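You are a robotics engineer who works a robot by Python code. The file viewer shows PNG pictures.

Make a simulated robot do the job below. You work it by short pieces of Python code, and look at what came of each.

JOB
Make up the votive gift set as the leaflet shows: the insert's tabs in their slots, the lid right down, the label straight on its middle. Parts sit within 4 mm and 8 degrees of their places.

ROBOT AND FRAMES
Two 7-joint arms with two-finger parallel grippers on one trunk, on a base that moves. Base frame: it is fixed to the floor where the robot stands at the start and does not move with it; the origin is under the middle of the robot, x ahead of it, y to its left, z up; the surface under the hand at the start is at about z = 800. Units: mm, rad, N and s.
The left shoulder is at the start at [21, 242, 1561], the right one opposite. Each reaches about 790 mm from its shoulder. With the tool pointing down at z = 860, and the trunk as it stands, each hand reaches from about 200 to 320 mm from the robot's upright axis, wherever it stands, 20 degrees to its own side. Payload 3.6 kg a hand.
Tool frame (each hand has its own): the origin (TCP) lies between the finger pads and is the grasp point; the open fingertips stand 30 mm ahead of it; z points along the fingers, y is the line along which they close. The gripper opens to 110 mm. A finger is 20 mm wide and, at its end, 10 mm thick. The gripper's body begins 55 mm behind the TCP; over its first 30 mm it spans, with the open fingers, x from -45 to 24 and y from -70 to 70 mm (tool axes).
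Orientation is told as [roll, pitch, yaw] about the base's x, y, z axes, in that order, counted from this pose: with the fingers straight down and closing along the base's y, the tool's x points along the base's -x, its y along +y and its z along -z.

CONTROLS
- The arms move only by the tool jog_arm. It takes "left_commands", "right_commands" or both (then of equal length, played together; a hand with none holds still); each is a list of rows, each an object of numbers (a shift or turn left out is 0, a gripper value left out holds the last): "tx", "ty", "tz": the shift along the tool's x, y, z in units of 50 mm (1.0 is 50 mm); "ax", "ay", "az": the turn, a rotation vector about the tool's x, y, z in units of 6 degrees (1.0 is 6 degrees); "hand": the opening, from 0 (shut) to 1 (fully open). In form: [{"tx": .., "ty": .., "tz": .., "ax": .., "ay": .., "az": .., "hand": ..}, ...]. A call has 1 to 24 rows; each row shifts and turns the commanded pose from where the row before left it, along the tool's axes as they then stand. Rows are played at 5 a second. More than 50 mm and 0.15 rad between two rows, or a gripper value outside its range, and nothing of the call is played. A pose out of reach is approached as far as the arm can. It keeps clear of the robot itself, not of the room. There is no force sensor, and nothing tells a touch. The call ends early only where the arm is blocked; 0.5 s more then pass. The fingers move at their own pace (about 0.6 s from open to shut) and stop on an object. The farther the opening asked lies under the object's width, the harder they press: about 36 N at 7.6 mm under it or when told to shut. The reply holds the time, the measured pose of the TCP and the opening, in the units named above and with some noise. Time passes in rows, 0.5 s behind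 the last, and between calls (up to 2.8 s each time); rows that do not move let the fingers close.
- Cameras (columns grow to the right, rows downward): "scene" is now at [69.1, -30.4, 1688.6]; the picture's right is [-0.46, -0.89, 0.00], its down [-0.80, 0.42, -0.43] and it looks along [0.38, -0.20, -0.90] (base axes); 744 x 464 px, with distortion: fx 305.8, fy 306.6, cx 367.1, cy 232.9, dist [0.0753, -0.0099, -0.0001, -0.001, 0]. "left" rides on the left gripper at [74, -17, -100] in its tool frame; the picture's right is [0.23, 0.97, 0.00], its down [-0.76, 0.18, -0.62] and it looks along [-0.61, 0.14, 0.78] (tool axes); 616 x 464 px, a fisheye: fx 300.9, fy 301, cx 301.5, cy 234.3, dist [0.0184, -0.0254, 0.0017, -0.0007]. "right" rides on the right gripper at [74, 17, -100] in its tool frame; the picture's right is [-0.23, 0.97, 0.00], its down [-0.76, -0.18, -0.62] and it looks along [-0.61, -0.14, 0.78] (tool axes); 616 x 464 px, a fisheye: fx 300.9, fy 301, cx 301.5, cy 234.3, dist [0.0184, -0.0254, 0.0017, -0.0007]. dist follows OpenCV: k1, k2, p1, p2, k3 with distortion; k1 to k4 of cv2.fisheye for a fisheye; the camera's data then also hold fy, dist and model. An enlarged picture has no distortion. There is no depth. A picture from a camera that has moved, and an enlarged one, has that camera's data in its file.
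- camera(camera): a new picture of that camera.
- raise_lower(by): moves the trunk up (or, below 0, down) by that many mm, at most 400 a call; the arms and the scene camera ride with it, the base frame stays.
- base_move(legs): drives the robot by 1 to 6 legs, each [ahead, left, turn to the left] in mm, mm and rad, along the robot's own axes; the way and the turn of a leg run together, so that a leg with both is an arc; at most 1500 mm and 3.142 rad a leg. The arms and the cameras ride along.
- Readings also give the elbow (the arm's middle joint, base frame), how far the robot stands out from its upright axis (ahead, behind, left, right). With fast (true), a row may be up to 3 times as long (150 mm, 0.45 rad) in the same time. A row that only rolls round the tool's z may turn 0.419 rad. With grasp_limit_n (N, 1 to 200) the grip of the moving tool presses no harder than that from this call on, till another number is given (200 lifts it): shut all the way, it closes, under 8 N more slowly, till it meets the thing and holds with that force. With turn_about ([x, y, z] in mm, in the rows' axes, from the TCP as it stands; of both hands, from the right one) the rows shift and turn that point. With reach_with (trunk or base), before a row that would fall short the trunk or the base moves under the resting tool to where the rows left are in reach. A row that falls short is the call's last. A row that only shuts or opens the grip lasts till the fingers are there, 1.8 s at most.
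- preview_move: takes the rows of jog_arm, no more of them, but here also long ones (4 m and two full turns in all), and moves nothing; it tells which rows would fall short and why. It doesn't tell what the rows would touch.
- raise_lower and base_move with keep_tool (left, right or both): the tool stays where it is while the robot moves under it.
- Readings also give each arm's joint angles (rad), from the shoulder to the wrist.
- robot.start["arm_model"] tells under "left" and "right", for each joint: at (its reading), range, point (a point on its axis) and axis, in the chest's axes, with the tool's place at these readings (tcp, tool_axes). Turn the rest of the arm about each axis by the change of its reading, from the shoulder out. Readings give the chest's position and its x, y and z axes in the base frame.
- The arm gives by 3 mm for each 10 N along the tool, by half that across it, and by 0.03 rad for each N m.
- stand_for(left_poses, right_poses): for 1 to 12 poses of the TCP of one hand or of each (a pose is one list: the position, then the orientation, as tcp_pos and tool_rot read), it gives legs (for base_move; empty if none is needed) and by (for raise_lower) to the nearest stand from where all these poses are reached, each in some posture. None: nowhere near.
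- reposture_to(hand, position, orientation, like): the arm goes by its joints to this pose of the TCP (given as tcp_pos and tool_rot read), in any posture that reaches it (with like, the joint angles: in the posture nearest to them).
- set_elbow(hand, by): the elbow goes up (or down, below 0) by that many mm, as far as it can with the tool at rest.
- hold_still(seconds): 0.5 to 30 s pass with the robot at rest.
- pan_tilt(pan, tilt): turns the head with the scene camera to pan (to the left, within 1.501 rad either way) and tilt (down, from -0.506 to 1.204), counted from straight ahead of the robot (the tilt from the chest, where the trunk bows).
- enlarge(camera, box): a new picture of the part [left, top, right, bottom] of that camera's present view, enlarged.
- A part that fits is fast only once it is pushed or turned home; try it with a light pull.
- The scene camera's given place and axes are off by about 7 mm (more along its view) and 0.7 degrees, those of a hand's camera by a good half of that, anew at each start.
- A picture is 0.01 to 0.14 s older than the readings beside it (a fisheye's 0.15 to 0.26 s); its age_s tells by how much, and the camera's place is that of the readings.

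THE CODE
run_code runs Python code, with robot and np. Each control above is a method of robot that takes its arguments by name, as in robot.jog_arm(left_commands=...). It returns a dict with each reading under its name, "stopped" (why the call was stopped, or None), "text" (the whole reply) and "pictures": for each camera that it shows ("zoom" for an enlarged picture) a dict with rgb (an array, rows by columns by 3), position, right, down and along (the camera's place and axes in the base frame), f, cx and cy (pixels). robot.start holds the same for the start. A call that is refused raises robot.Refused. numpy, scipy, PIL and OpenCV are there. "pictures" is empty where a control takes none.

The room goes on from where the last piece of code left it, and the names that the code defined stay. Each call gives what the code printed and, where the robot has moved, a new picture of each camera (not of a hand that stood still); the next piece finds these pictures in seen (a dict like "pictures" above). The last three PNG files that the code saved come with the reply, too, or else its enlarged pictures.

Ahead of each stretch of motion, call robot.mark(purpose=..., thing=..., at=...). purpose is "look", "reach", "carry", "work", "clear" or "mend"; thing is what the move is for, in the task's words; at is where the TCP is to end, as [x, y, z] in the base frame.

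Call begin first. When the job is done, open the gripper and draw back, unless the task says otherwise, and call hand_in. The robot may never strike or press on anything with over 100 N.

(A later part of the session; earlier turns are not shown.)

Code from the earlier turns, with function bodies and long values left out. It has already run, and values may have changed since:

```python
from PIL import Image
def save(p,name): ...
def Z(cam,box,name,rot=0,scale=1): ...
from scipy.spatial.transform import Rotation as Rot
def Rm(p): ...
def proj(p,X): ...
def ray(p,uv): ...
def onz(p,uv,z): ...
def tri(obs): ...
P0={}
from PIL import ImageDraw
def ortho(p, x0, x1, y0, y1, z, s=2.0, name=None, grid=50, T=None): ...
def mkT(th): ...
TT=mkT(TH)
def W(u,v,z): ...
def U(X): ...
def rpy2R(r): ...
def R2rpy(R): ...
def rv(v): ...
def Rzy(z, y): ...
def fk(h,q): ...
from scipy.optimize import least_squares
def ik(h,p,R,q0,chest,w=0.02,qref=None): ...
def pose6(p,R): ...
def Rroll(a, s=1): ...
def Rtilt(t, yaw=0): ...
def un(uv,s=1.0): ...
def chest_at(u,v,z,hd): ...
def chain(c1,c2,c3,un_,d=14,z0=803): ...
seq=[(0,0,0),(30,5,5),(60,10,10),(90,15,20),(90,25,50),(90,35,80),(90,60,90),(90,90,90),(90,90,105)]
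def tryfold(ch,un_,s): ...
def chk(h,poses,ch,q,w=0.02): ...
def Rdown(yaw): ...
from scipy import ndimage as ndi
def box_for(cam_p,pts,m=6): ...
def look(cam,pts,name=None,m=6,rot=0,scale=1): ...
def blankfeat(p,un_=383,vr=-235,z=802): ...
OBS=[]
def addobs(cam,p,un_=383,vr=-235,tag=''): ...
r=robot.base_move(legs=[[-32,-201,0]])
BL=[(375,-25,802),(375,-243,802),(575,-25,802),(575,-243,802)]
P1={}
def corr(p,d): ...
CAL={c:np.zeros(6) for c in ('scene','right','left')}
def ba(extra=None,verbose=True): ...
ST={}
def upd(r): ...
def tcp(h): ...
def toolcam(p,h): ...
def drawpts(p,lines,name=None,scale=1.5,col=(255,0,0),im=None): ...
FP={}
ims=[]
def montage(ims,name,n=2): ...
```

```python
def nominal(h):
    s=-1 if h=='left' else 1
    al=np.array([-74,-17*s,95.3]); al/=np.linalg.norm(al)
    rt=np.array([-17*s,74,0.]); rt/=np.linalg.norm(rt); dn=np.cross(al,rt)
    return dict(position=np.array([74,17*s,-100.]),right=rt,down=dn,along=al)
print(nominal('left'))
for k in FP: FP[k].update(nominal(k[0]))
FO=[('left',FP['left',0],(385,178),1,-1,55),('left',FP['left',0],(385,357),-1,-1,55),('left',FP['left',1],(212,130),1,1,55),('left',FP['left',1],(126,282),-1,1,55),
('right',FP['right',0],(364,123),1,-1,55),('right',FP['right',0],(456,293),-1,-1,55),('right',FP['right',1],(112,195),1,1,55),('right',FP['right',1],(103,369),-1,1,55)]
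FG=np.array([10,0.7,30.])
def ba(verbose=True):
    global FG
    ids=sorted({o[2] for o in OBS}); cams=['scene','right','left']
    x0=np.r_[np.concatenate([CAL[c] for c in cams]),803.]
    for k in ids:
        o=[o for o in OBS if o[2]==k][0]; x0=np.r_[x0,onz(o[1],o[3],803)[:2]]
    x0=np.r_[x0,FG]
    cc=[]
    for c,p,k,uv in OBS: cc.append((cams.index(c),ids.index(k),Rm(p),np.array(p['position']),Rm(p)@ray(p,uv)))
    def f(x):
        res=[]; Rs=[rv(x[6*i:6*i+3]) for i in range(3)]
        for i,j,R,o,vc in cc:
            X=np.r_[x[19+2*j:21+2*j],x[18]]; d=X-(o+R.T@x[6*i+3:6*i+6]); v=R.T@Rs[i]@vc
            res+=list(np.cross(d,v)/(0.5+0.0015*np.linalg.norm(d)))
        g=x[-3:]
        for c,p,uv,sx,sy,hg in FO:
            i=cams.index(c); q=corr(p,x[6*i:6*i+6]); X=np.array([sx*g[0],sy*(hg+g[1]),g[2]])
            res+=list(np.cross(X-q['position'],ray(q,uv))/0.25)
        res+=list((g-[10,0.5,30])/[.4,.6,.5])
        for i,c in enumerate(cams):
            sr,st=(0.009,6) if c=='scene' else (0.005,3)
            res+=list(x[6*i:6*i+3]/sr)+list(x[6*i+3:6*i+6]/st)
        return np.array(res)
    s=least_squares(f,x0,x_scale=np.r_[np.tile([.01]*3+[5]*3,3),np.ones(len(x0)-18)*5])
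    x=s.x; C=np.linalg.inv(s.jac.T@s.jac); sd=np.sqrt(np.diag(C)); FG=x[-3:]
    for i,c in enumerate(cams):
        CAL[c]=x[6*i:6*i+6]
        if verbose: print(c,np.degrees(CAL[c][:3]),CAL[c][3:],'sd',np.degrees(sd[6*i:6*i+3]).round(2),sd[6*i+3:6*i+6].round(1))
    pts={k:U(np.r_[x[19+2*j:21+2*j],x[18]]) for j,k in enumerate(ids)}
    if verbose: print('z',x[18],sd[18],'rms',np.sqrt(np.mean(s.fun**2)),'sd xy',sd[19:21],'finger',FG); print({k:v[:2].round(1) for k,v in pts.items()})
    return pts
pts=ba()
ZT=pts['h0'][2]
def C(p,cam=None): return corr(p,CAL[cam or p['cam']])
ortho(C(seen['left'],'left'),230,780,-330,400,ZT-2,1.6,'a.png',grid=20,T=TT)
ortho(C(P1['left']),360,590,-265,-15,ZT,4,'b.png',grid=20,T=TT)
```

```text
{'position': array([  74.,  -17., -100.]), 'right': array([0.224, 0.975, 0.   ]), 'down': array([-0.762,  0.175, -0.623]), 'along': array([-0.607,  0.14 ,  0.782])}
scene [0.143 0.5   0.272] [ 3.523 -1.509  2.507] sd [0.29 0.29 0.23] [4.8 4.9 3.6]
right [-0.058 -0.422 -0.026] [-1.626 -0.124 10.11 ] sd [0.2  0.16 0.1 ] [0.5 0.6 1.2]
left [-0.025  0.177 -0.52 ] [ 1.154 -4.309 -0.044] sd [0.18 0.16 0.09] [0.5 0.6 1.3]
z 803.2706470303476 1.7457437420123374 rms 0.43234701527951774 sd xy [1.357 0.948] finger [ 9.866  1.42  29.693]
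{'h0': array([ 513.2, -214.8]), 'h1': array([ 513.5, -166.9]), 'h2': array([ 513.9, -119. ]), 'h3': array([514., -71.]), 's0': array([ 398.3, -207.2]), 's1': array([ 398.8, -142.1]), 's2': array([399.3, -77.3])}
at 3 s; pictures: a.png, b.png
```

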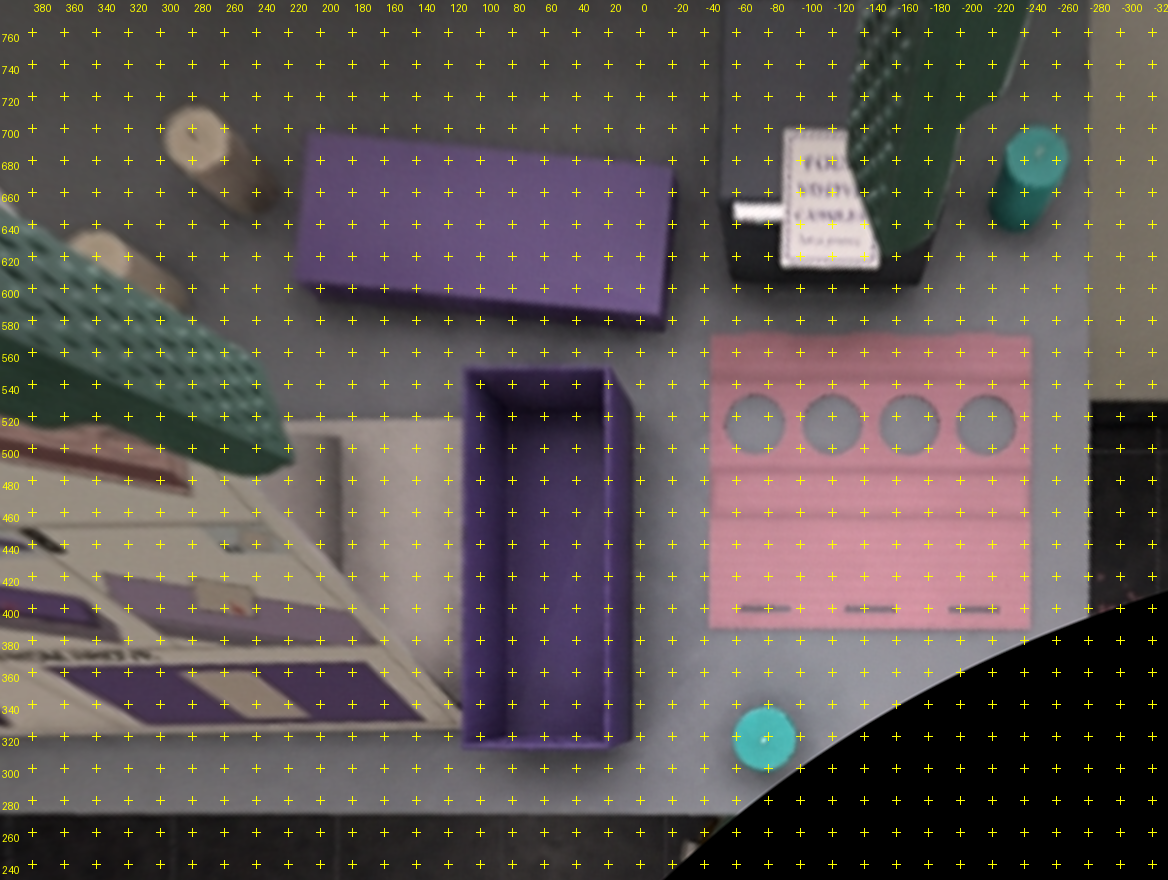

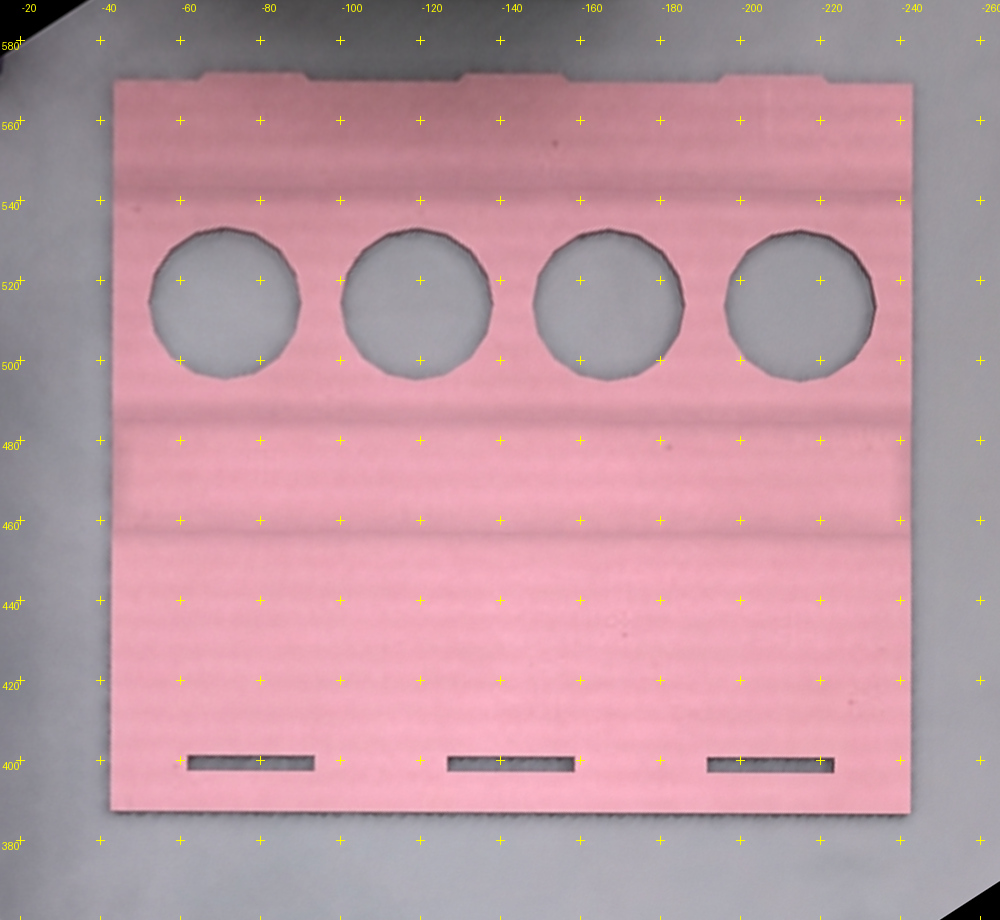

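```python
TH=np.radians(-19.4); TT=mkT(TH); RT=TT[:3,:3]
pts=ba(False); print({k:v.round(1) for k,v in pts.items()})
def chest(): return np.array(ST['chest position'],float), np.array(ST['chest axes'],float).T
ch=chest(); print(U(ch[0]))
qR=np.array(ST['right_joint angles'])
def fkw(h,q,ch):
    p,R,pts,_=fk(h,q); return ch[1]@p+ch[0], ch[1]@R, pts@ch[1].T+ch[0]
for tgt in ((556,-365,1202),(480,-365,1202),(440,-400,1150)):
  for q0 in ([0.53,0.86,-0.71,1.18,-0.81,1.35,2.48],[0.45,0.3,0,1.0,-1.8,1.8,2.4]):
    q,e1,e2,pp=ik('right',W(*tgt),Rroll(0),np.array(q0),ch); print(tgt,q,e1,e2)
    for t in np.linspace(0,1,7):
        p,R,pp=fkw('right',qR+(q-qR)*t,ch); print('   ',U(p).round(0),U(R[:,2]).round(2),'elbow',U(pp[3]).round(0))
# sill / window
ps=Z('scene',[200,100,460,220],'a.png')
```

```text
{'h0': array([ 514.3, -212.1,  803.3]), 'h1': array([ 514.4, -164.2,  803.3]), 'h2': array([ 514.5, -116.3,  803.3]), 'h3': array([514.4, -68.3, 803.3]), 's0': array([ 399.4, -205.1,  803.3]), 's1': array([ 399.5, -140. ,  803.3]), 's2': array([399.7, -75.2, 803.3])}
[  36.03 -195.64 1561.3 ]
(556, -365, 1202) [ 0.435  0.81  -0.748  0.857 -0.864  1.673  2.085] 0.029532738160129142 0.0007978117631416123
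    [ 487. -441. 1097.] [-0.  0. -1.] elbow [ 199. -431. 1255.]
    [ 524. -542. 1134.] [ 0.05 -0.66 -0.75] elbow [ 227. -455. 1264.]
    [ 569. -592. 1241.] [ 0.19 -0.98 -0.11] elbow [ 252. -480. 1278.]
    [ 604. -553. 1356.] [ 0.32 -0.73  0.6 ] elbow [ 274. -504. 1294.]
    [ 612. -448. 1400.] [ 0.32 -0.04  0.95] elbow [ 292. -529. 1314.]
    [ 593. -357. 1338.] [0.19 0.69 0.7 ] elbow [ 306. -553. 1337.]
    [ 556. -365. 1202.] [ 0.  1. -0.] elbow [ 315. -578. 1362.]
(556, -365, 1202) [ 0.304  0.521  0.057  0.856 -1.736  1.977  2.189] 0.011012351164553982 0.00031499556469889023
    [ 487. -441. 1097.] [-0.  0. -1.] elbow [ 199. -431. 1255.]
    [ 491. -577. 1132.] [-0.08 -0.69 -0.72] elbow [ 217. -448. 1260.]
    [ 501. -645. 1248.] [-0.11 -0.99 -0.02] elbow [ 233. -464. 1267.]
    [ 524. -608. 1368.] [-0.06 -0.72  0.69] elbow [ 249. -480. 1276.]
    [ 551. -496. 1411.] [ 0.03 -0.01  1.  ] elbow [ 264. -496. 1287.]
    [ 567. -388. 1344.] [0.08 0.7  0.71] elbow [ 277. -512. 1299.]
    [ 556. -365. 1202.] [ 0.  1. -0.] elbow [ 290. -528. 1312.]
(480, -365, 1202) [ 0.105  0.958 -0.627  1.277 -0.697  1.421  2.114] 0.011731091684549149 0.00026045366554600335
    [ 487. -441. 1097.] [-0.  0. -1.] elbow [ 199. -431. 1255.]
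    [ 519. -561. 1144.] [ 0.09 -0.67 -0.73] elbow [ 214. -469. 1263.]
    [ 556. -615. 1258.] [ 0.26 -0.96 -0.07] elbow [ 227. -505. 1275.]
    [ 581. -571. 1371.] [ 0.39 -0.68  0.62] elbow [ 238. -541. 1292.]
    [ 577. -461. 1407.] [0.39 0.02 0.92] elbow [ 247. -574. 1314.]
    [ 539. -367. 1338.] [0.24 0.72 0.65] elbow [ 254. -605. 1341.]
    [ 480. -365. 1202.] [-0.  1. -0.] elbow [ 258. -633. 1371.]
(480, -365, 1202) [-0.028  0.457  0.225  1.277 -1.717  1.897  2.338] 0.01446165874392747 0.00021696020938356985
    [ 487. -441. 1097.] [-0.  0. -1.] elbow [ 199. -431. 1255.]
    [ 475. -587. 1135.] [-0.08 -0.7  -0.71] elbow [ 200. -451. 1257.]
    [ 466. -659. 1252.] [-0.13 -0.99 -0.01] elbow [ 200. -470. 1260.]
    [ 471. -623. 1372.] [-0.1  -0.71  0.7 ] elbow [ 201. -490. 1264.]
    [ 485. -509. 1415.] [-0.01 -0.    1.  ] elbow [ 201. -509. 1269.]
    [ 492. -397. 1347.] [0.04 0.71 0.71] elbow [ 202. -527. 1276.]
    [ 480. -365. 1202.] [-0.  1.  0.] elbow [ 202. -545. 1283.]
(440, -400, 1150) [ 0.03   0.913 -0.657  1.114 -0.742  1.595  1.889] 0.012586916659667366 0.0003988121759445451
    [ 487. -441. 1097.] [-0.  0. -1.] elbow [ 199. -431. 1255.]
    [ 505. -559. 1129.] [ 0.04 -0.67 -0.74] elbow [ 210. -468. 1261.]
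    [ 537. -618. 1227.] [ 0.2  -0.97 -0.09] elbow [ 219. -503. 1272.]
    [ 565. -583. 1326.] [ 0.39 -0.71  0.59] elbow [ 226. -538. 1287.]
    [ 565. -481. 1354.] [ 0.45 -0.01  0.89] elbow [ 233. -571. 1306.]
    [ 522. -393. 1282.] [0.32 0.7  0.64] elbow [ 238. -601. 1330.]
    [ 440. -400. 1150.] [ 0.  1. -0.] elbow [ 241. -629. 1357.]
(440, -400, 1150) [-0.102  0.499  0.18   1.113 -1.684  1.98   2.078] 0.011112896241257685 0.00014577419080210298
    [ 487. -441. 1097.] [-0.  0. -1.] elbow [ 199. -431. 1255.]
    [ 466. -589. 1124.] [-0.11 -0.69 -0.71] elbow [ 197. -454. 1256.]
    [ 457. -664. 1232.] [-0.14 -0.99 -0.01] elbow [ 195. -476. 1260.]
    [ 468. -634. 1342.] [-0.04 -0.71  0.71] elbow [ 192. -499. 1264.]
    [ 486. -527. 1374.] [ 0.1  -0.    0.99] elbow [ 190. -520. 1271.]
    [ 483. -422. 1297.] [0.15 0.71 0.69] elbow [ 189. -541. 1279.]
    [ 440. -400. 1150.] [ 0.  1. -0.] elbow [ 187. -561. 1288.]
at 3 s; pictures: a.png
```

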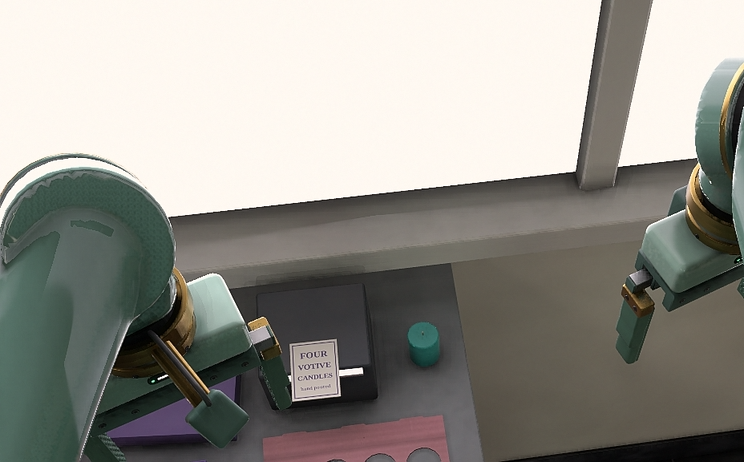

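```python
def mark(p,t,at): robot.mark(purpose=p,thing=t,at=[float(round(x,1)) for x in at])
tgt=W(490,-390,1203)
q,e1,e2,pp=ik('right',tgt,Rroll(0),np.array([0.1,0.7,-0.3,1.25,-1.1,1.6,2.2]),ch); print(q,e1)
print(R2rpy(Rroll(0)))
mark('reach','insert',tgt)
try:
    r=upd(robot.reposture_to(hand='right',position=[float(x) for x in tgt],orientation=[float(x) for x in R2rpy(Rroll(0))],like=[float(x) for x in q])); print(r['text'])
except robot.Refused as e: print('refused',e)
```

```text
[ 0.011  0.809 -0.257  1.189 -1.081  1.635  2.208] 0.0019065219165712165
[ 1.571  0.    -0.339]
time_s: 7.6
left_tcp_pos: [380.6, -190.9, 1139.4]
left_tool_rot: [0.0, 0.001, 0.005]
left_finger_gap: 109.6
left_joint angles: [0.494, -0.133, -0.668, 1.3, 0.986, -2.204, 1.473]
left_elbow: [149.8, -12.4, 1304.0]
right_tcp_pos: [332.9, -530.0, 1202.7]
right_tool_rot: [1.571, 0.004, -0.338]
right_finger_gap: 110.0
right_joint angles: [0.019, 0.826, -0.293, 1.182, -1.045, 1.628, 2.19]
right_elbow: [20.3, -655.6, 1346.9]
trunk travel left (down, up): [-675.0, 88.0]
robot x, y, heading: [-27.2, -190.3, 0.003]
stands out: [462.0, 297.0, 302.0, 567.0]
chest position: [-29.9, -195.3, 1560.8]
chest axes: [[1.0, 0.003, -0.0022], [-0.003, 1.0, 0.0002], [0.0022, -0.0001, 1.0]]
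head pan, tilt: [-0.482, 1.122]
at 8 s; pictures: scene, right
```

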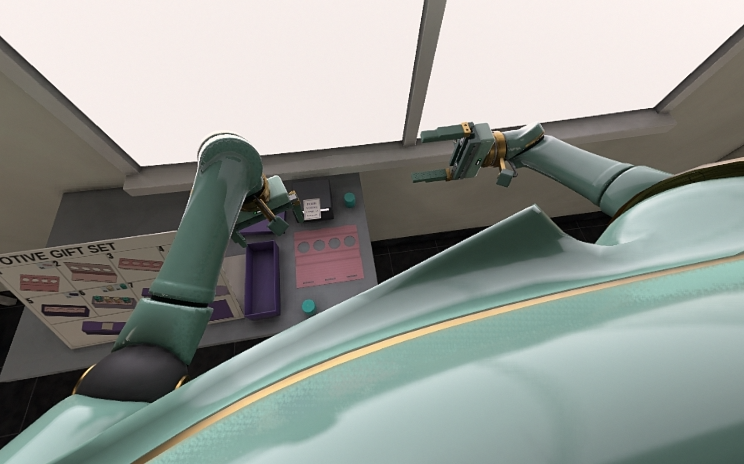

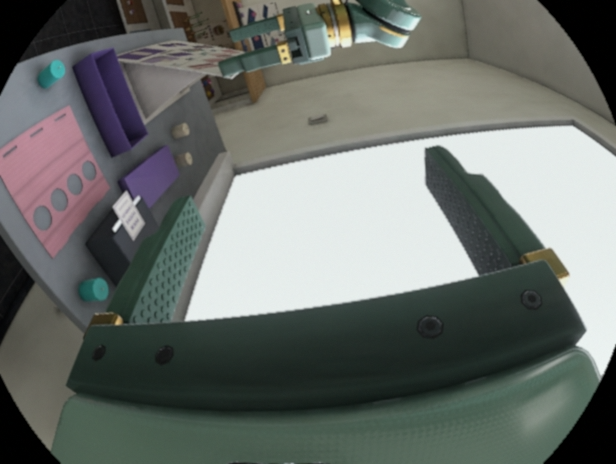

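```python
p=look('right',BL); addobs('right',p,386,-240)
pg=Z('right',[205,0,430,110],'a.png',90,1.5)
mark('reach','insert',tcp('left')[0]-[0,0,200])
r=upd(robot.raise_lower(by=-200)); print(r['text'])
for c in ('scene','right','left'):
    P1[c+'2']=look(c,BL); addobs(c,P1[c+'2'],386,-240)
pts=ba()
```

```text
right {'h2': (np.float64(508.1), np.float64(-116.6), np.float64(1152.2)), 'h1': (np.float64(508.1), np.float64(-165.4), np.float64(1149.6)), 'h0': (np.float64(508.1), np.float64(-214.3), np.float64(1156.7)), 'h3': (np.float64(508.0), np.float64(-67.7), np.float64(1161.3)), 's0': (np.float64(391.8), np.float64(-207.4), np.float64(123.6)), 's2': (np.float64(391.5), np.float64(-75.0), np.float64(120.1)), 's1': (np.float64(391.6), np.float64(-141.1), np.float64(120.0))}
time_s: 10.5
left_tcp_pos: [380.5, -191.6, 941.1]
left_tool_rot: [0.0, 0.001, 0.005]
left_finger_gap: 109.6
left_joint angles: [0.487, -0.133, -0.665, 1.363, 0.99, -2.251, 1.506]
left_elbow: [156.2, -10.6, 1096.3]
right_tcp_pos: [333.6, -531.6, 1002.5]
right_tool_rot: [1.573, 0.004, -0.338]
right_finger_gap: 110.0
right_joint angles: [0.134, 1.011, -0.66, 1.23, -0.665, 1.513, 2.035]
right_elbow: [45.8, -692.2, 1183.1]
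trunk travel left (down, up): [-475.0, 288.0]
robot x, y, heading: [-27.2, -190.3, 0.003]
stands out: [462.0, 297.0, 302.0, 581.0]
chest position: [-16.8, -195.4, 1361.7]
chest axes: [[0.9993, 0.003, -0.0363], [-0.003, 1.0, 0.0001], [0.0363, 0.0, 0.9993]]
head pan, tilt: [-0.482, 1.122]
scene {'h0': (np.float64(512.6), np.float64(-201.2), np.float64(1127.4)), 'h1': (np.float64(512.4), np.float64(-153.0), np.float64(1126.1)), 's0': (np.float64(397.1), np.float64(-195.2), np.float64(118.5)), 's1': (np.float64(396.8), np.float64(-129.8), np.float64(118.1)), 's2': (np.float64(396.4), np.float64(-64.5), np.float64(119.7))}
right {'h3': (np.float64(510.1), np.float64(-66.7), np.float64(1175.4)), 'h2': (np.float64(510.1), np.float64(-116.2), np.float64(1166.1)), 'h1': (np.float64(510.0), np.float64(-165.6), np.float64(1163.4)), 'h0': (np.float64(510.0), np.float64(-215.0), np.float64(1168.8)), 's1': (np.float64(392.5), np.float64(-141.1), np.float64(123.2)), 's0': (np.float64(392.5), np.float64(-208.0), np.float64(126.4)), 's2': (np.float64(392.3), np.float64(-74.0), np.float64(120.4))}
left {'h3': (np.float64(519.1), np.float64(-68.5), np.float64(1129.6)), 'h1': (np.float64(518.2), np.float64(-165.2), np.float64(1116.8)), 'h0': (np.float64(517.7), np.float64(-213.5), np.float64(1117.9)), 's2': (np.float64(403.2), np.float64(-74.8), np.float64(115.9)), 's1': (np.float64(402.6), np.float64(-140.2), np.float64(115.6)), 's0': (np.float64(402.1), np.float64(-205.6), np.float64(116.8))}
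scene [0.086 0.508 0.216] [ 3.257 -1.526  3.883] sd [0.2  0.2  0.21] [3.2 3.2 3.1]
right [-0.119 -0.287 -0.269] [-1.848 -0.522 11.399] sd [0.12 0.07 0.07] [0.3 0.4 0.5]
left [ 0.112  0.254 -0.479] [ 0.943 -4.19   1.306] sd [0.12 0.12 0.08] [0.4 0.4 0.6]
z 801.2646279774893 0.7214456967140741 rms 0.46466134183535435 sd xy [0.791 0.608] finger [ 9.785  0.959 29.832]
{'h0': array([ 514.4, -211.9]), 'h1': array([ 514.3, -163.9]), 'h2': array([ 514.3, -115.9]), 'h3': array([514.1, -68.1]), 's0': array([ 399.4, -205.1]), 's1': array([ 399.4, -140.1]), 's2': array([399.4, -75.3])}
at 11 s; pictures: scene, right, left, a.png
```

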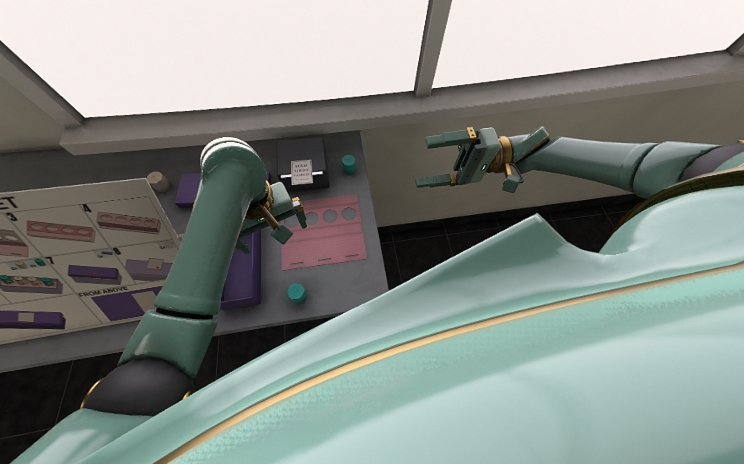

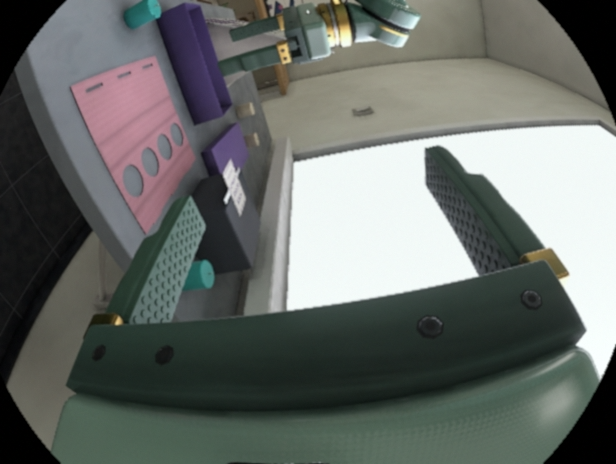

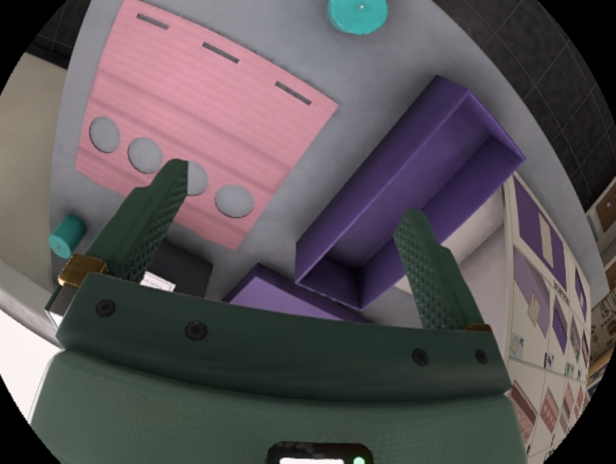

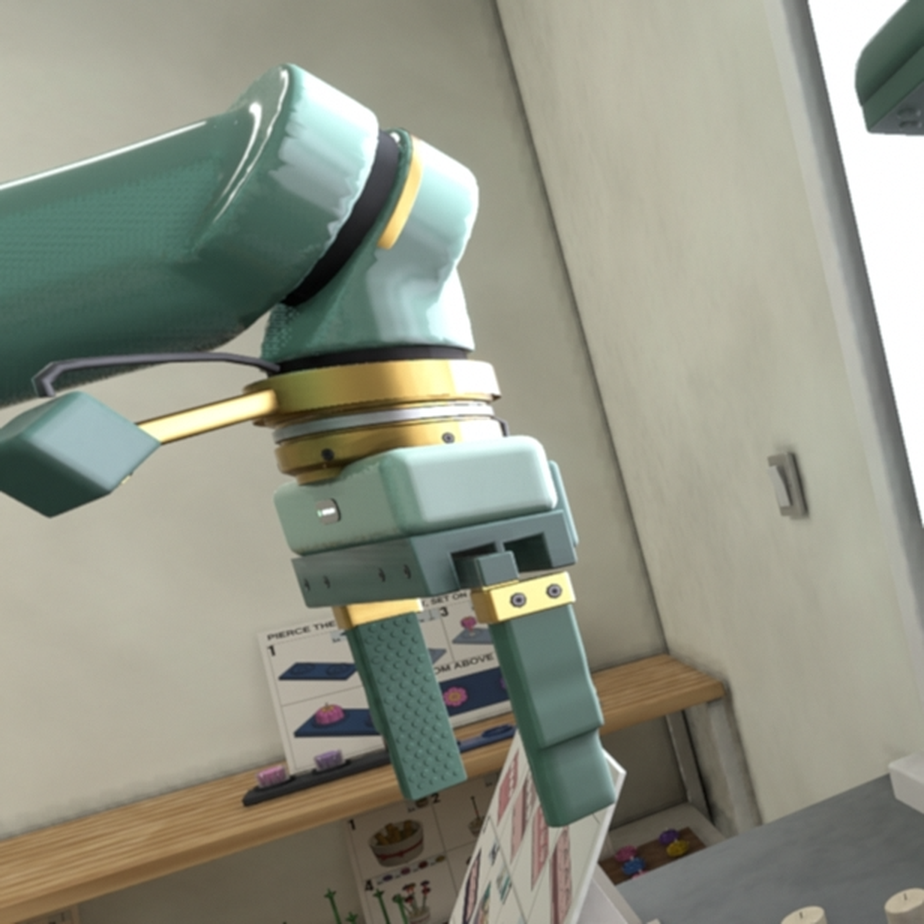

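```python
mark('reach','insert',tcp('right')[0]-[0,0,200])
r=upd(robot.raise_lower(by=-200,keep_tool='left')); print(r['text'])
print(U(tcp('left')[0]),U(tcp('right')[0]),U(chest()[0]))
P1['s4']=look('scene',BL); addobs('scene',P1['s4'],386,-240)
pts=ba()
```

```text
time_s: 11.8
left_tcp_pos: [379.2, -191.7, 940.2]
left_tool_rot: [0.0, 0.001, 0.005]
left_finger_gap: 109.6
left_joint angles: [0.475, -0.178, -0.597, 1.459, 1.054, -2.454, 1.599]
left_elbow: [153.6, -22.8, 1064.2]
left hand out of reach, approached as far as the arm can: row 1
right_tcp_pos: [332.9, -531.2, 973.2]
right_tool_rot: [1.573, 0.004, -0.338]
right_finger_gap: 110.0
right_joint angles: [0.133, 1.025, -0.663, 1.25, -0.648, 1.504, 2.028]
right_elbow: [47.4, -694.2, 1156.6]
trunk travel left (down, up): [-445.0, 318.0]
robot x, y, heading: [-27.1, -190.3, 0.003]
stands out: [462.0, 297.0, 303.0, 582.0]
chest position: [-11.5, -195.8, 1332.1]
chest axes: [[0.9988, 0.0031, -0.0494], [-0.003, 1.0, 0.0003], [0.0494, -0.0002, 0.9988]]
head pan, tilt: [-0.482, 1.122]
[421.345 -54.86  940.2  ] [ 490.443 -390.463  973.2  ] [  54.19  -188.503 1332.1  ]
scene {'h0': (np.float64(512.9), np.float64(-201.5), np.float64(1127.6)), 'h1': (np.float64(512.6), np.float64(-153.3), np.float64(1127.6)), 's0': (np.float64(397.4), np.float64(-195.5), np.float64(118.5)), 's1': (np.float64(397.0), np.float64(-130.1), np.float64(119.0)), 's2': (np.float64(396.6), np.float64(-64.8), np.float64(119.1))}
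scene [0.1   0.525 0.21 ] [ 2.944 -1.273  4.134] sd [0.17 0.17 0.2 ] [2.6 2.6 2.9]
right [-0.119 -0.287 -0.27 ] [-1.847 -0.521 11.397] sd [0.12 0.07 0.07] [0.3 0.4 0.5]
left [ 0.112  0.254 -0.478] [ 0.944 -4.19   1.302] sd [0.12 0.12 0.08] [0.4 0.4 0.6]
z 801.2607723263101 0.7209696950599007 rms 0.45138739916545073 sd xy [0.786 0.6  ] finger [ 9.786  0.96  29.832]
{'h0': array([ 514.4, -211.9]), 'h1': array([ 514.3, -163.9]), 'h2': array([ 514.3, -115.9]), 'h3': array([514.1, -68.1]), 's0': array([ 399.4, -205.2]), 's1': array([ 399.4, -140.1]), 's2': array([399.4, -75.3])}
at 12 s; pictures: scene, right, 061_zoom.png
```

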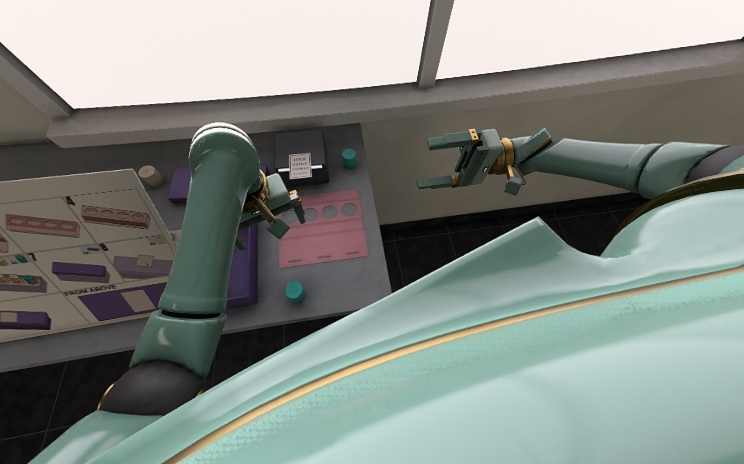

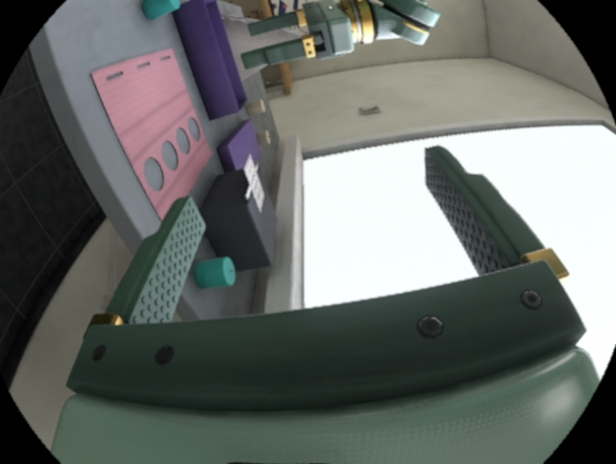

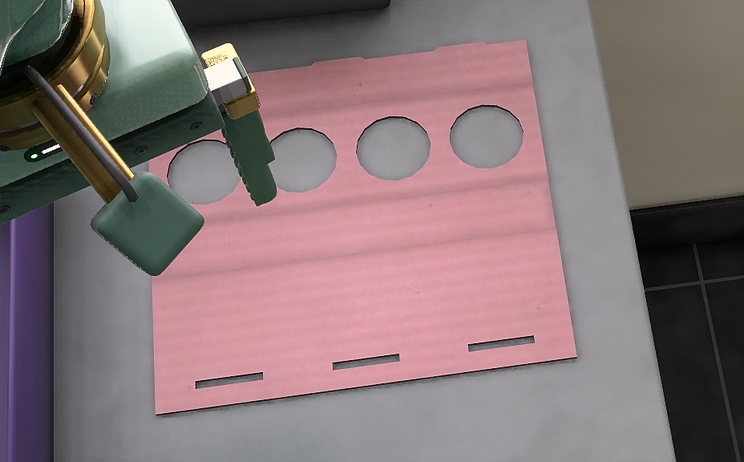

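```python
from scipy.interpolate import PchipInterpolator, CubicHermiteSpline
def campose(h):
    p=robot.camera(camera=h)['pictures'][h]; n=nominal(h)
    A=Rm(p).T@Rm(n); u,_,vt=np.linalg.svd(A); R=u@vt
    return np.array(p['position'])-R@n['position'],R
for h in('left','right'):
    a,b=campose(h); c,d=tcp(h); print(h,a,c,Rot.from_matrix(b@d.T).as_rotvec())
CMD={}
def sync(h):
    a,b=campose(h); c,d=tcp(h); CMD[h]=((a+c)/2,rv(Rot.from_matrix(b@d.T).as_rotvec()/2)@d)
sync('left'); sync('right')
def spline(h,wps,start=None):
    # wps: (pos,R,hand,nrows); smooth, starts and ends at rest
    p0,R0_=start or CMD[h]
    t=np.r_[0,np.cumsum([w[3] for w in wps])].astype(float)
    P=np.array([p0]+[w[0] for w in wps]); Rs=[R0_]+[w[1] for w in wps]
    rvs=[Rot.from_matrix(Rs[i+1]@Rs[i].T).as_rotvec() for i in range(len(wps))]
    s=np.r_[0,np.cumsum([np.linalg.norm(x)+1e-9 for x in rvs])]
    Y=np.c_[P@RT,s]; D=PchipInterpolator(t,Y).derivative()(t); D[0]=0; D[-1]=0
    f=CubicHermiteSpline(t,Y,D); out=[]
    for k in range(1,int(t[-1])+1):
        y=f(k); i=min(np.searchsorted(t,k)-1,len(wps)-1); fr=np.clip((y[3]-s[i])/(s[i+1]-s[i]),0,1)
        out.append((RT@y[:3],rv(rvs[i]*fr)@Rs[i],wps[i][2]))
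    return out
def rows_of(h,poses):
    p,R=CMD[h]; rows=[]
    for q,Q,g in poses:
        t=R.T@(q-p)/50; a=np.degrees(Rot.from_matrix(R.T@Q).as_rotvec())/6
        row=dict(zip(('tx','ty','tz','ax','ay','az'),[float(round(x,5)) for x in np.r_[t,a]]))
        if g is not None: row['hand']=float(g)/110
        rows.append(row); p,R=q,Q
    return rows
def brief(r):
    extra=[l for l in r['text'].split('\n') if not any(l.startswith(k) for k in('time_s','left_t','left_f','left_j','left_e','right_t','right_f','right_j','right_e','trunk travel','robot x','stands','chest','head'))]
    if extra or r['stopped']: print('!!',r['stopped'],extra)
    for h in('left','right'):
        p,R=tcp(h); print(h,U(p).round(1),'d',U(p-CMD[h][0]).round(1),'dR',np.degrees(U(Rot.from_matrix(R@CMD[h][1].T).as_rotvec())).round(2),'gap',ST[h+'_finger_gap'],'q',np.round(ST[h+'_joint angles'],2),'elb',U(ST[h+'_elbow']).round(0))
    print('chest',U(ST['chest position']).round(1),'t',ST['time_s'])
def pad(L,Rr):
    if L is not None and Rr is not None:
        n=max(len(L),len(Rr)); L=L+[L[-1][:2]+(None,)]*(n-len(L)); Rr=Rr+[Rr[-1][:2]+(None,)]*(n-len(Rr))
    return L,Rr
def prev(L=None,Rr=None):
    L,Rr=pad(L,Rr); kw={}
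    n=len(L or Rr); idx=np.unique(np.round(np.linspace(0,n-1,min(n,24))).astype(int))
    if L: kw['left_commands']=rows_of('left',[L[i] for i in idx])
    if Rr: kw['right_commands']=rows_of('right',[Rr[i] for i in idx])
    r=robot.preview_move(**kw); print('preview:',r['text']); return r
def go(L=None,Rr=None,quiet=False,**opt):
    L,Rr=pad(L,Rr); n=len(L or Rr)
    for i in range(0,n,24):
        kw=dict(opt)
        if L: kw['left_commands']=rows_of('left',L[i:i+24])
        if Rr: kw['right_commands']=rows_of('right',Rr[i:i+24])
        r=upd(robot.jog_arm(**kw))
        if L: CMD['left']=L[i:i+24][-1][:2]
        if Rr: CMD['right']=Rr[i:i+24][-1][:2]
        if r['stopped'] or 'out of reach' in r['text'] or 'short' in r['text']:
            brief(r); raise RuntimeError('stopped: '+str(r['stopped']))
    if not quiet: brief(r)
    return r
ZC=801.6
def pin(u,v,z,t):  # TCP whose lowest fingertip edge is at (u,v,z)
    R=Rtilt(t); return W(u,v,z)-R@np.array([10,0,30.]),R
L=spline('left',[(*pin(412,-140,ZC+25,30),60,9)])
print(np.array([U(x[0]) for x in L])); prev(L)
```

```text
left [ 381.7   -191.903  939.811] [ 379.2 -191.7  940.2] [ 0.001 -0.001  0.001]
right [ 332.407 -530.938  973.729] [ 332.9 -531.2  973.2] [ 0.     0.003 -0.002]
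[[ 421.978  -57.472  937.179]
 [ 420.425  -65.326  929.604]
 [ 418.177  -76.697  918.636]
 [ 415.511  -90.178  905.634]
 [ 412.707 -104.363  891.953]
 [ 410.041 -117.844  878.95 ]
 [ 407.793 -129.215  867.983]
 [ 406.24  -137.069  860.407]
 [ 405.66  -140.     857.581]]
preview: every row is in reach
at 12 s; pictures: scene
```

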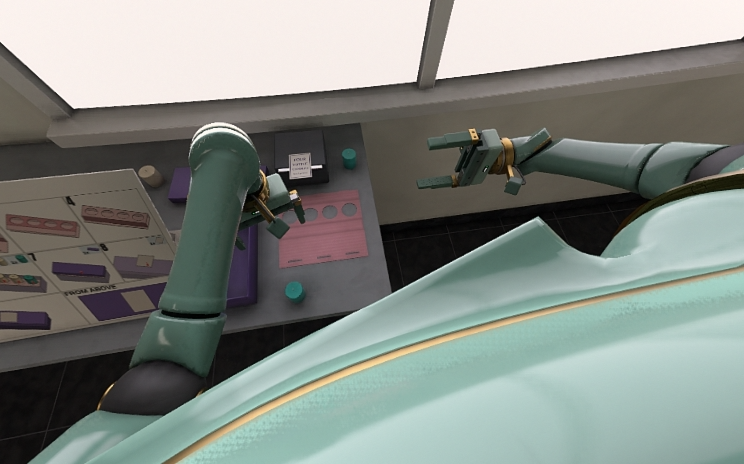

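```python
Rr=spline('right',[(W(556,-385,973),Rroll(0),36,9)])
prev(L,Rr)
mark('reach','insert',L[-1][0])
go(L,Rr)
r=upd(robot.raise_lower(by=-140,keep_tool='left')); CMD['right']=(CMD['right'][0]-[0,0,140],CMD['right'][1]); brief(r); print(ST['chest axes'])
```

```text
preview: every row is in reach
!! None ["left joints allow a turn about the tool's z of: [5.411, -0.698]", "right joints allow a turn about the tool's z of: [1.047, -5.061]"]
left [ 404.9 -138.9  856.5] d [-0.7  1.1 -1.1] dR [-0.05  0.09  0.06] gap 60.3 q [ 0.4   0.02 -1.19  1.48  0.37 -1.49  1.32] elb [ 110.   67. 1044.]
right [ 556.3 -383.2  972.5] d [ 0.3  1.8 -0.5] dR [ 0.07 -0.4   0.15] gap 36.3 q [ 0.42  0.88 -0.76  0.91 -0.82  1.7   2.03] elb [ 320. -592. 1139.]
chest [  54.  -188.5 1332.1] t 13.9
left [ 404.8 -139.8  858.6] d [-0.8  0.2  1. ] dR [-0.05  0.09  0.06] gap 60.3 q [ 0.37 -0.09 -1.01  1.94  0.56 -2.14  1.38] elb [121.  37. 896.]
right [ 556.1 -383.4  833.7] d [0.1 1.6 0.7] dR [ 0.13 -0.4   0.03] gap 36.3 q [ 0.44  1.   -0.86  1.06 -0.63  1.61  1.97] elb [ 337. -612. 1019.]
chest [  83.6 -177.4 1194. ] t 16.6
[[0.99, 0.003, -0.1411], [-0.003, 1.0, 0.0002], [0.1411, 0.0003, 0.99]]
at 17 s; pictures: scene, right, left
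```

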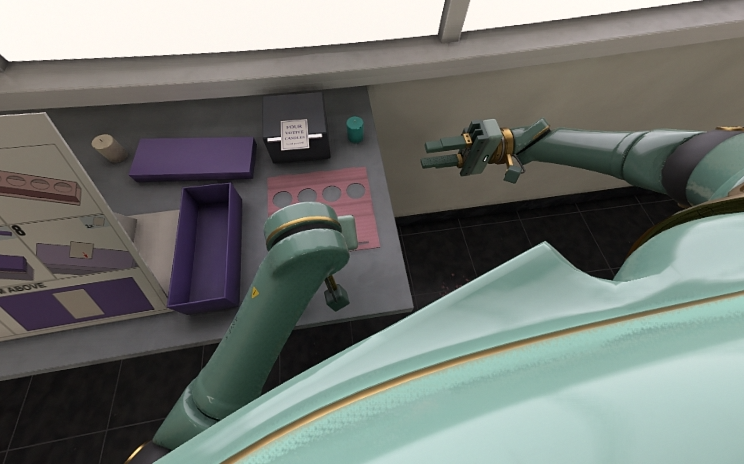

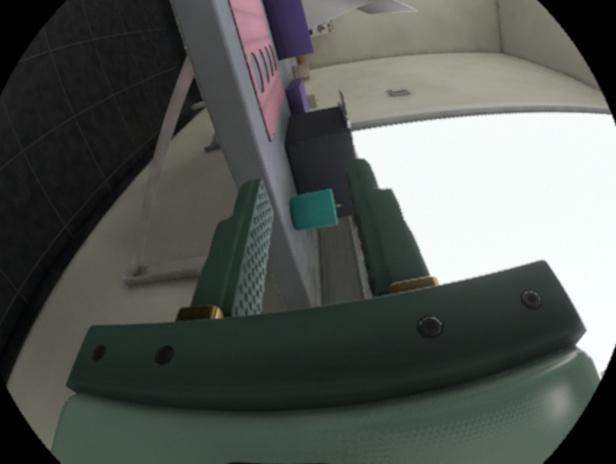

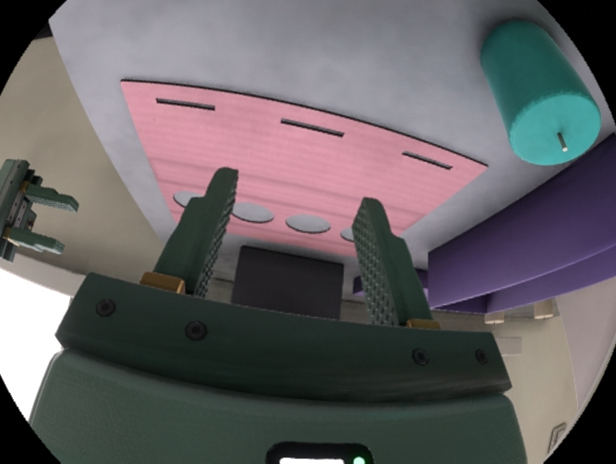

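```python
def brief(r):
    extra=[l for l in r['text'].split('\n') if not any(l.startswith(k) for k in('time_s','left_t','left_f','left_j','left_e','right_t','right_f','right_j','right_e','trunk travel','robot x','stands','chest','head','left joints allow','right joints allow'))]
    if extra or r['stopped']: print('!!',r['stopped'],extra)
    for h in('left','right'):
        p,R=tcp(h); print(h,U(p).round(1),'d',U(p-CMD[h][0]).round(1),'dR',np.degrees(U(Rot.from_matrix(R@CMD[h][1].T).as_rotvec())).round(2),'gap',ST[h+'_finger_gap'],'q',np.round(ST[h+'_joint angles'],2),'elb',U(ST[h+'_elbow']).round(0))
    print('chest',U(ST['chest position']).round(1),'t',ST['time_s'])
def WW(L): return [W(*x) for x in L]
un0,vr0=387.3,-240.2
rect=lambda u0,u1,v0,v1,z:WW([(u0,v0,z),(u1,v0,z),(u1,v1,z),(u0,v1,z),(u0,v0,z)])
pl=look('left',[(380,-35,800),(380,-245,800),(480,-35,800),(480,-245,800)])
ortho(C(pl),370,500,-290,-20,ZC,4,'a.png',grid=10,T=TT)
pr=look('right',[(480,-240,800),(580,-240,800),(480,-280,770),(580,-280,770),(570,-100,810)])
drawpts(C(pr),[rect(un0,un0+182.5,vr0,vr0+200,ZC),rect(272,760,-278,0,800)],'b.png',1.5)
ps=look('scene',[(270,-290,800),(700,-290,800),(700,-100,800),(270,-100,800)])
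ortho(C(ps),260,700,-310,-100,800,2.5,'c.png',grid=20,T=TT)
L1,L2,L3=29.,57.,27.5
def chain(c1,c2,c3,un_,d=14,z0=800.8):
    a=np.radians(np.cumsum([c1,c2,c3])); p=np.array([un_+69.3,z0])
    for L,t in zip((L1,L2,d),a): p=p+L*np.array([np.cos(t),np.sin(t)])
    return p,c1+c2+c3
T=[]
for c in seq:
    p,a=chain(*c,un0); T.append((W(p[0],-313,p[1]),Rroll(a),None))
prev(None,T)
prev([(*pin(412,-202,ZC,30),None),(*pin(407,-202,ZC,45),None),(*pin(395,-202,ZC+3,20),None),(*pin(375,-202,ZC,0),None)])
```

```text
preview: every row is in reach
preview: every row is in reach
at 17 s; pictures: scene, a.png, b.png, c.png
```

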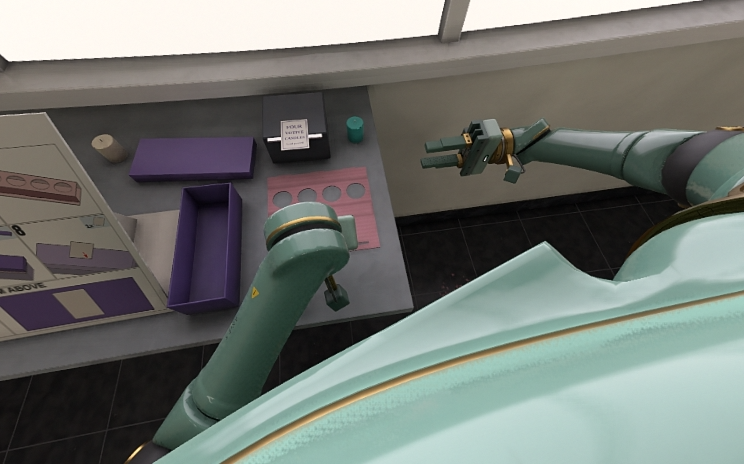

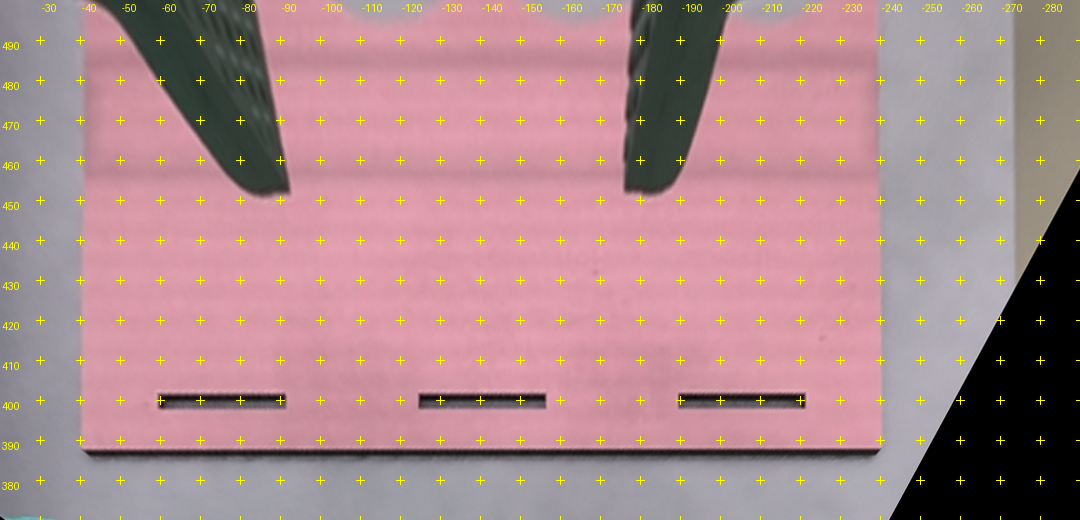

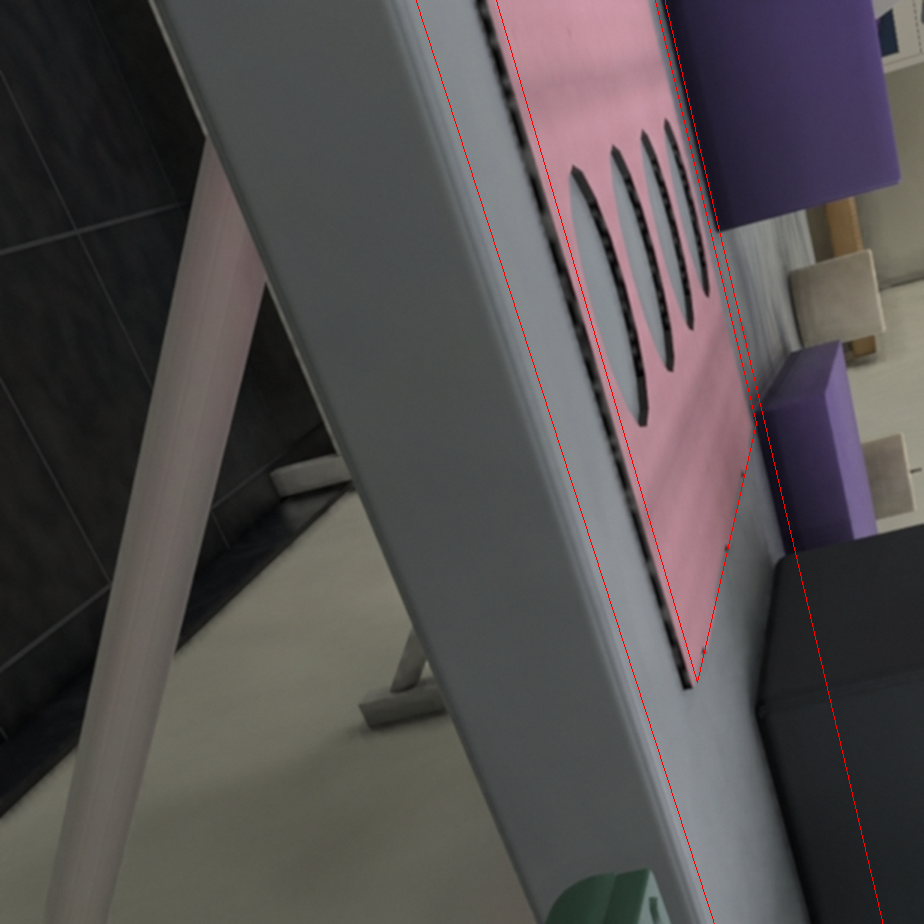

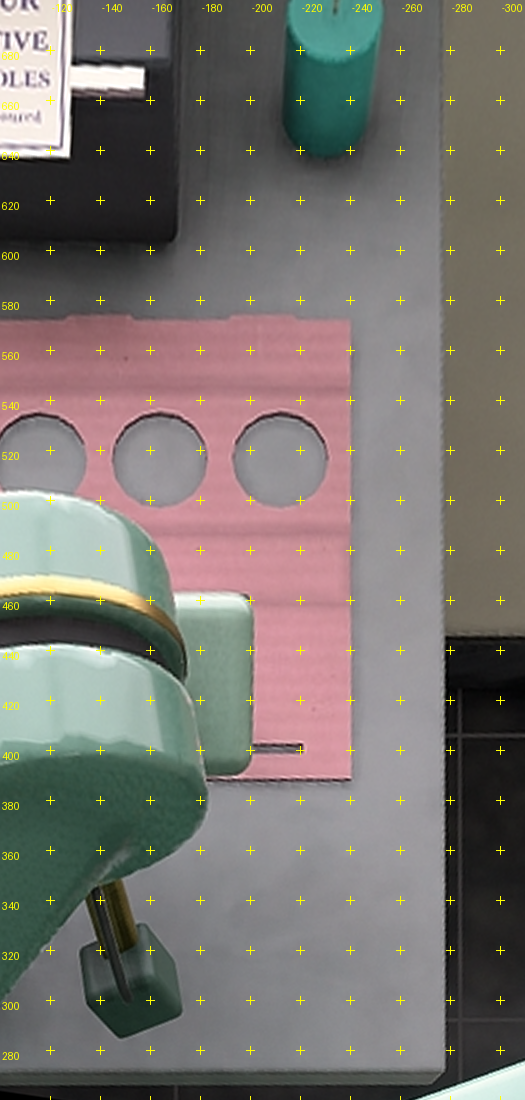

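```python
L=spline('left',[(*pin(412,-140.5,ZC+3,30),60,4),(*pin(412,-140.5,ZC-2.5,30),60,3)])
Rr=spline('right',[(W(556,-372,801),Rroll(0),30,7)])
mark('reach','insert',L[-1][0])
go(L,Rr)
Z('left',[150,60,470,260],'a.png',180,1.5);
```

```text
left [ 405.2 -140.3  833.3] d [-0.5  0.2  3.2] dR [ 0.   -0.08  0.09] gap 60.2 q [ 0.38 -0.05 -1.05  1.89  0.51 -2.02  1.37] elb [118.  47. 891.]
right [ 555.3 -370.6  801.8] d [-0.7  1.4  0.8] dR [ 0.13 -0.4   0.15] gap 30.6 q [ 0.48  0.89 -0.89  0.91 -0.7   1.68  1.91] elb [ 346. -584.  994.]
chest [  83.3 -177.4 1194. ] t 18.3
at 18 s; pictures: scene, right, left, a.png
```

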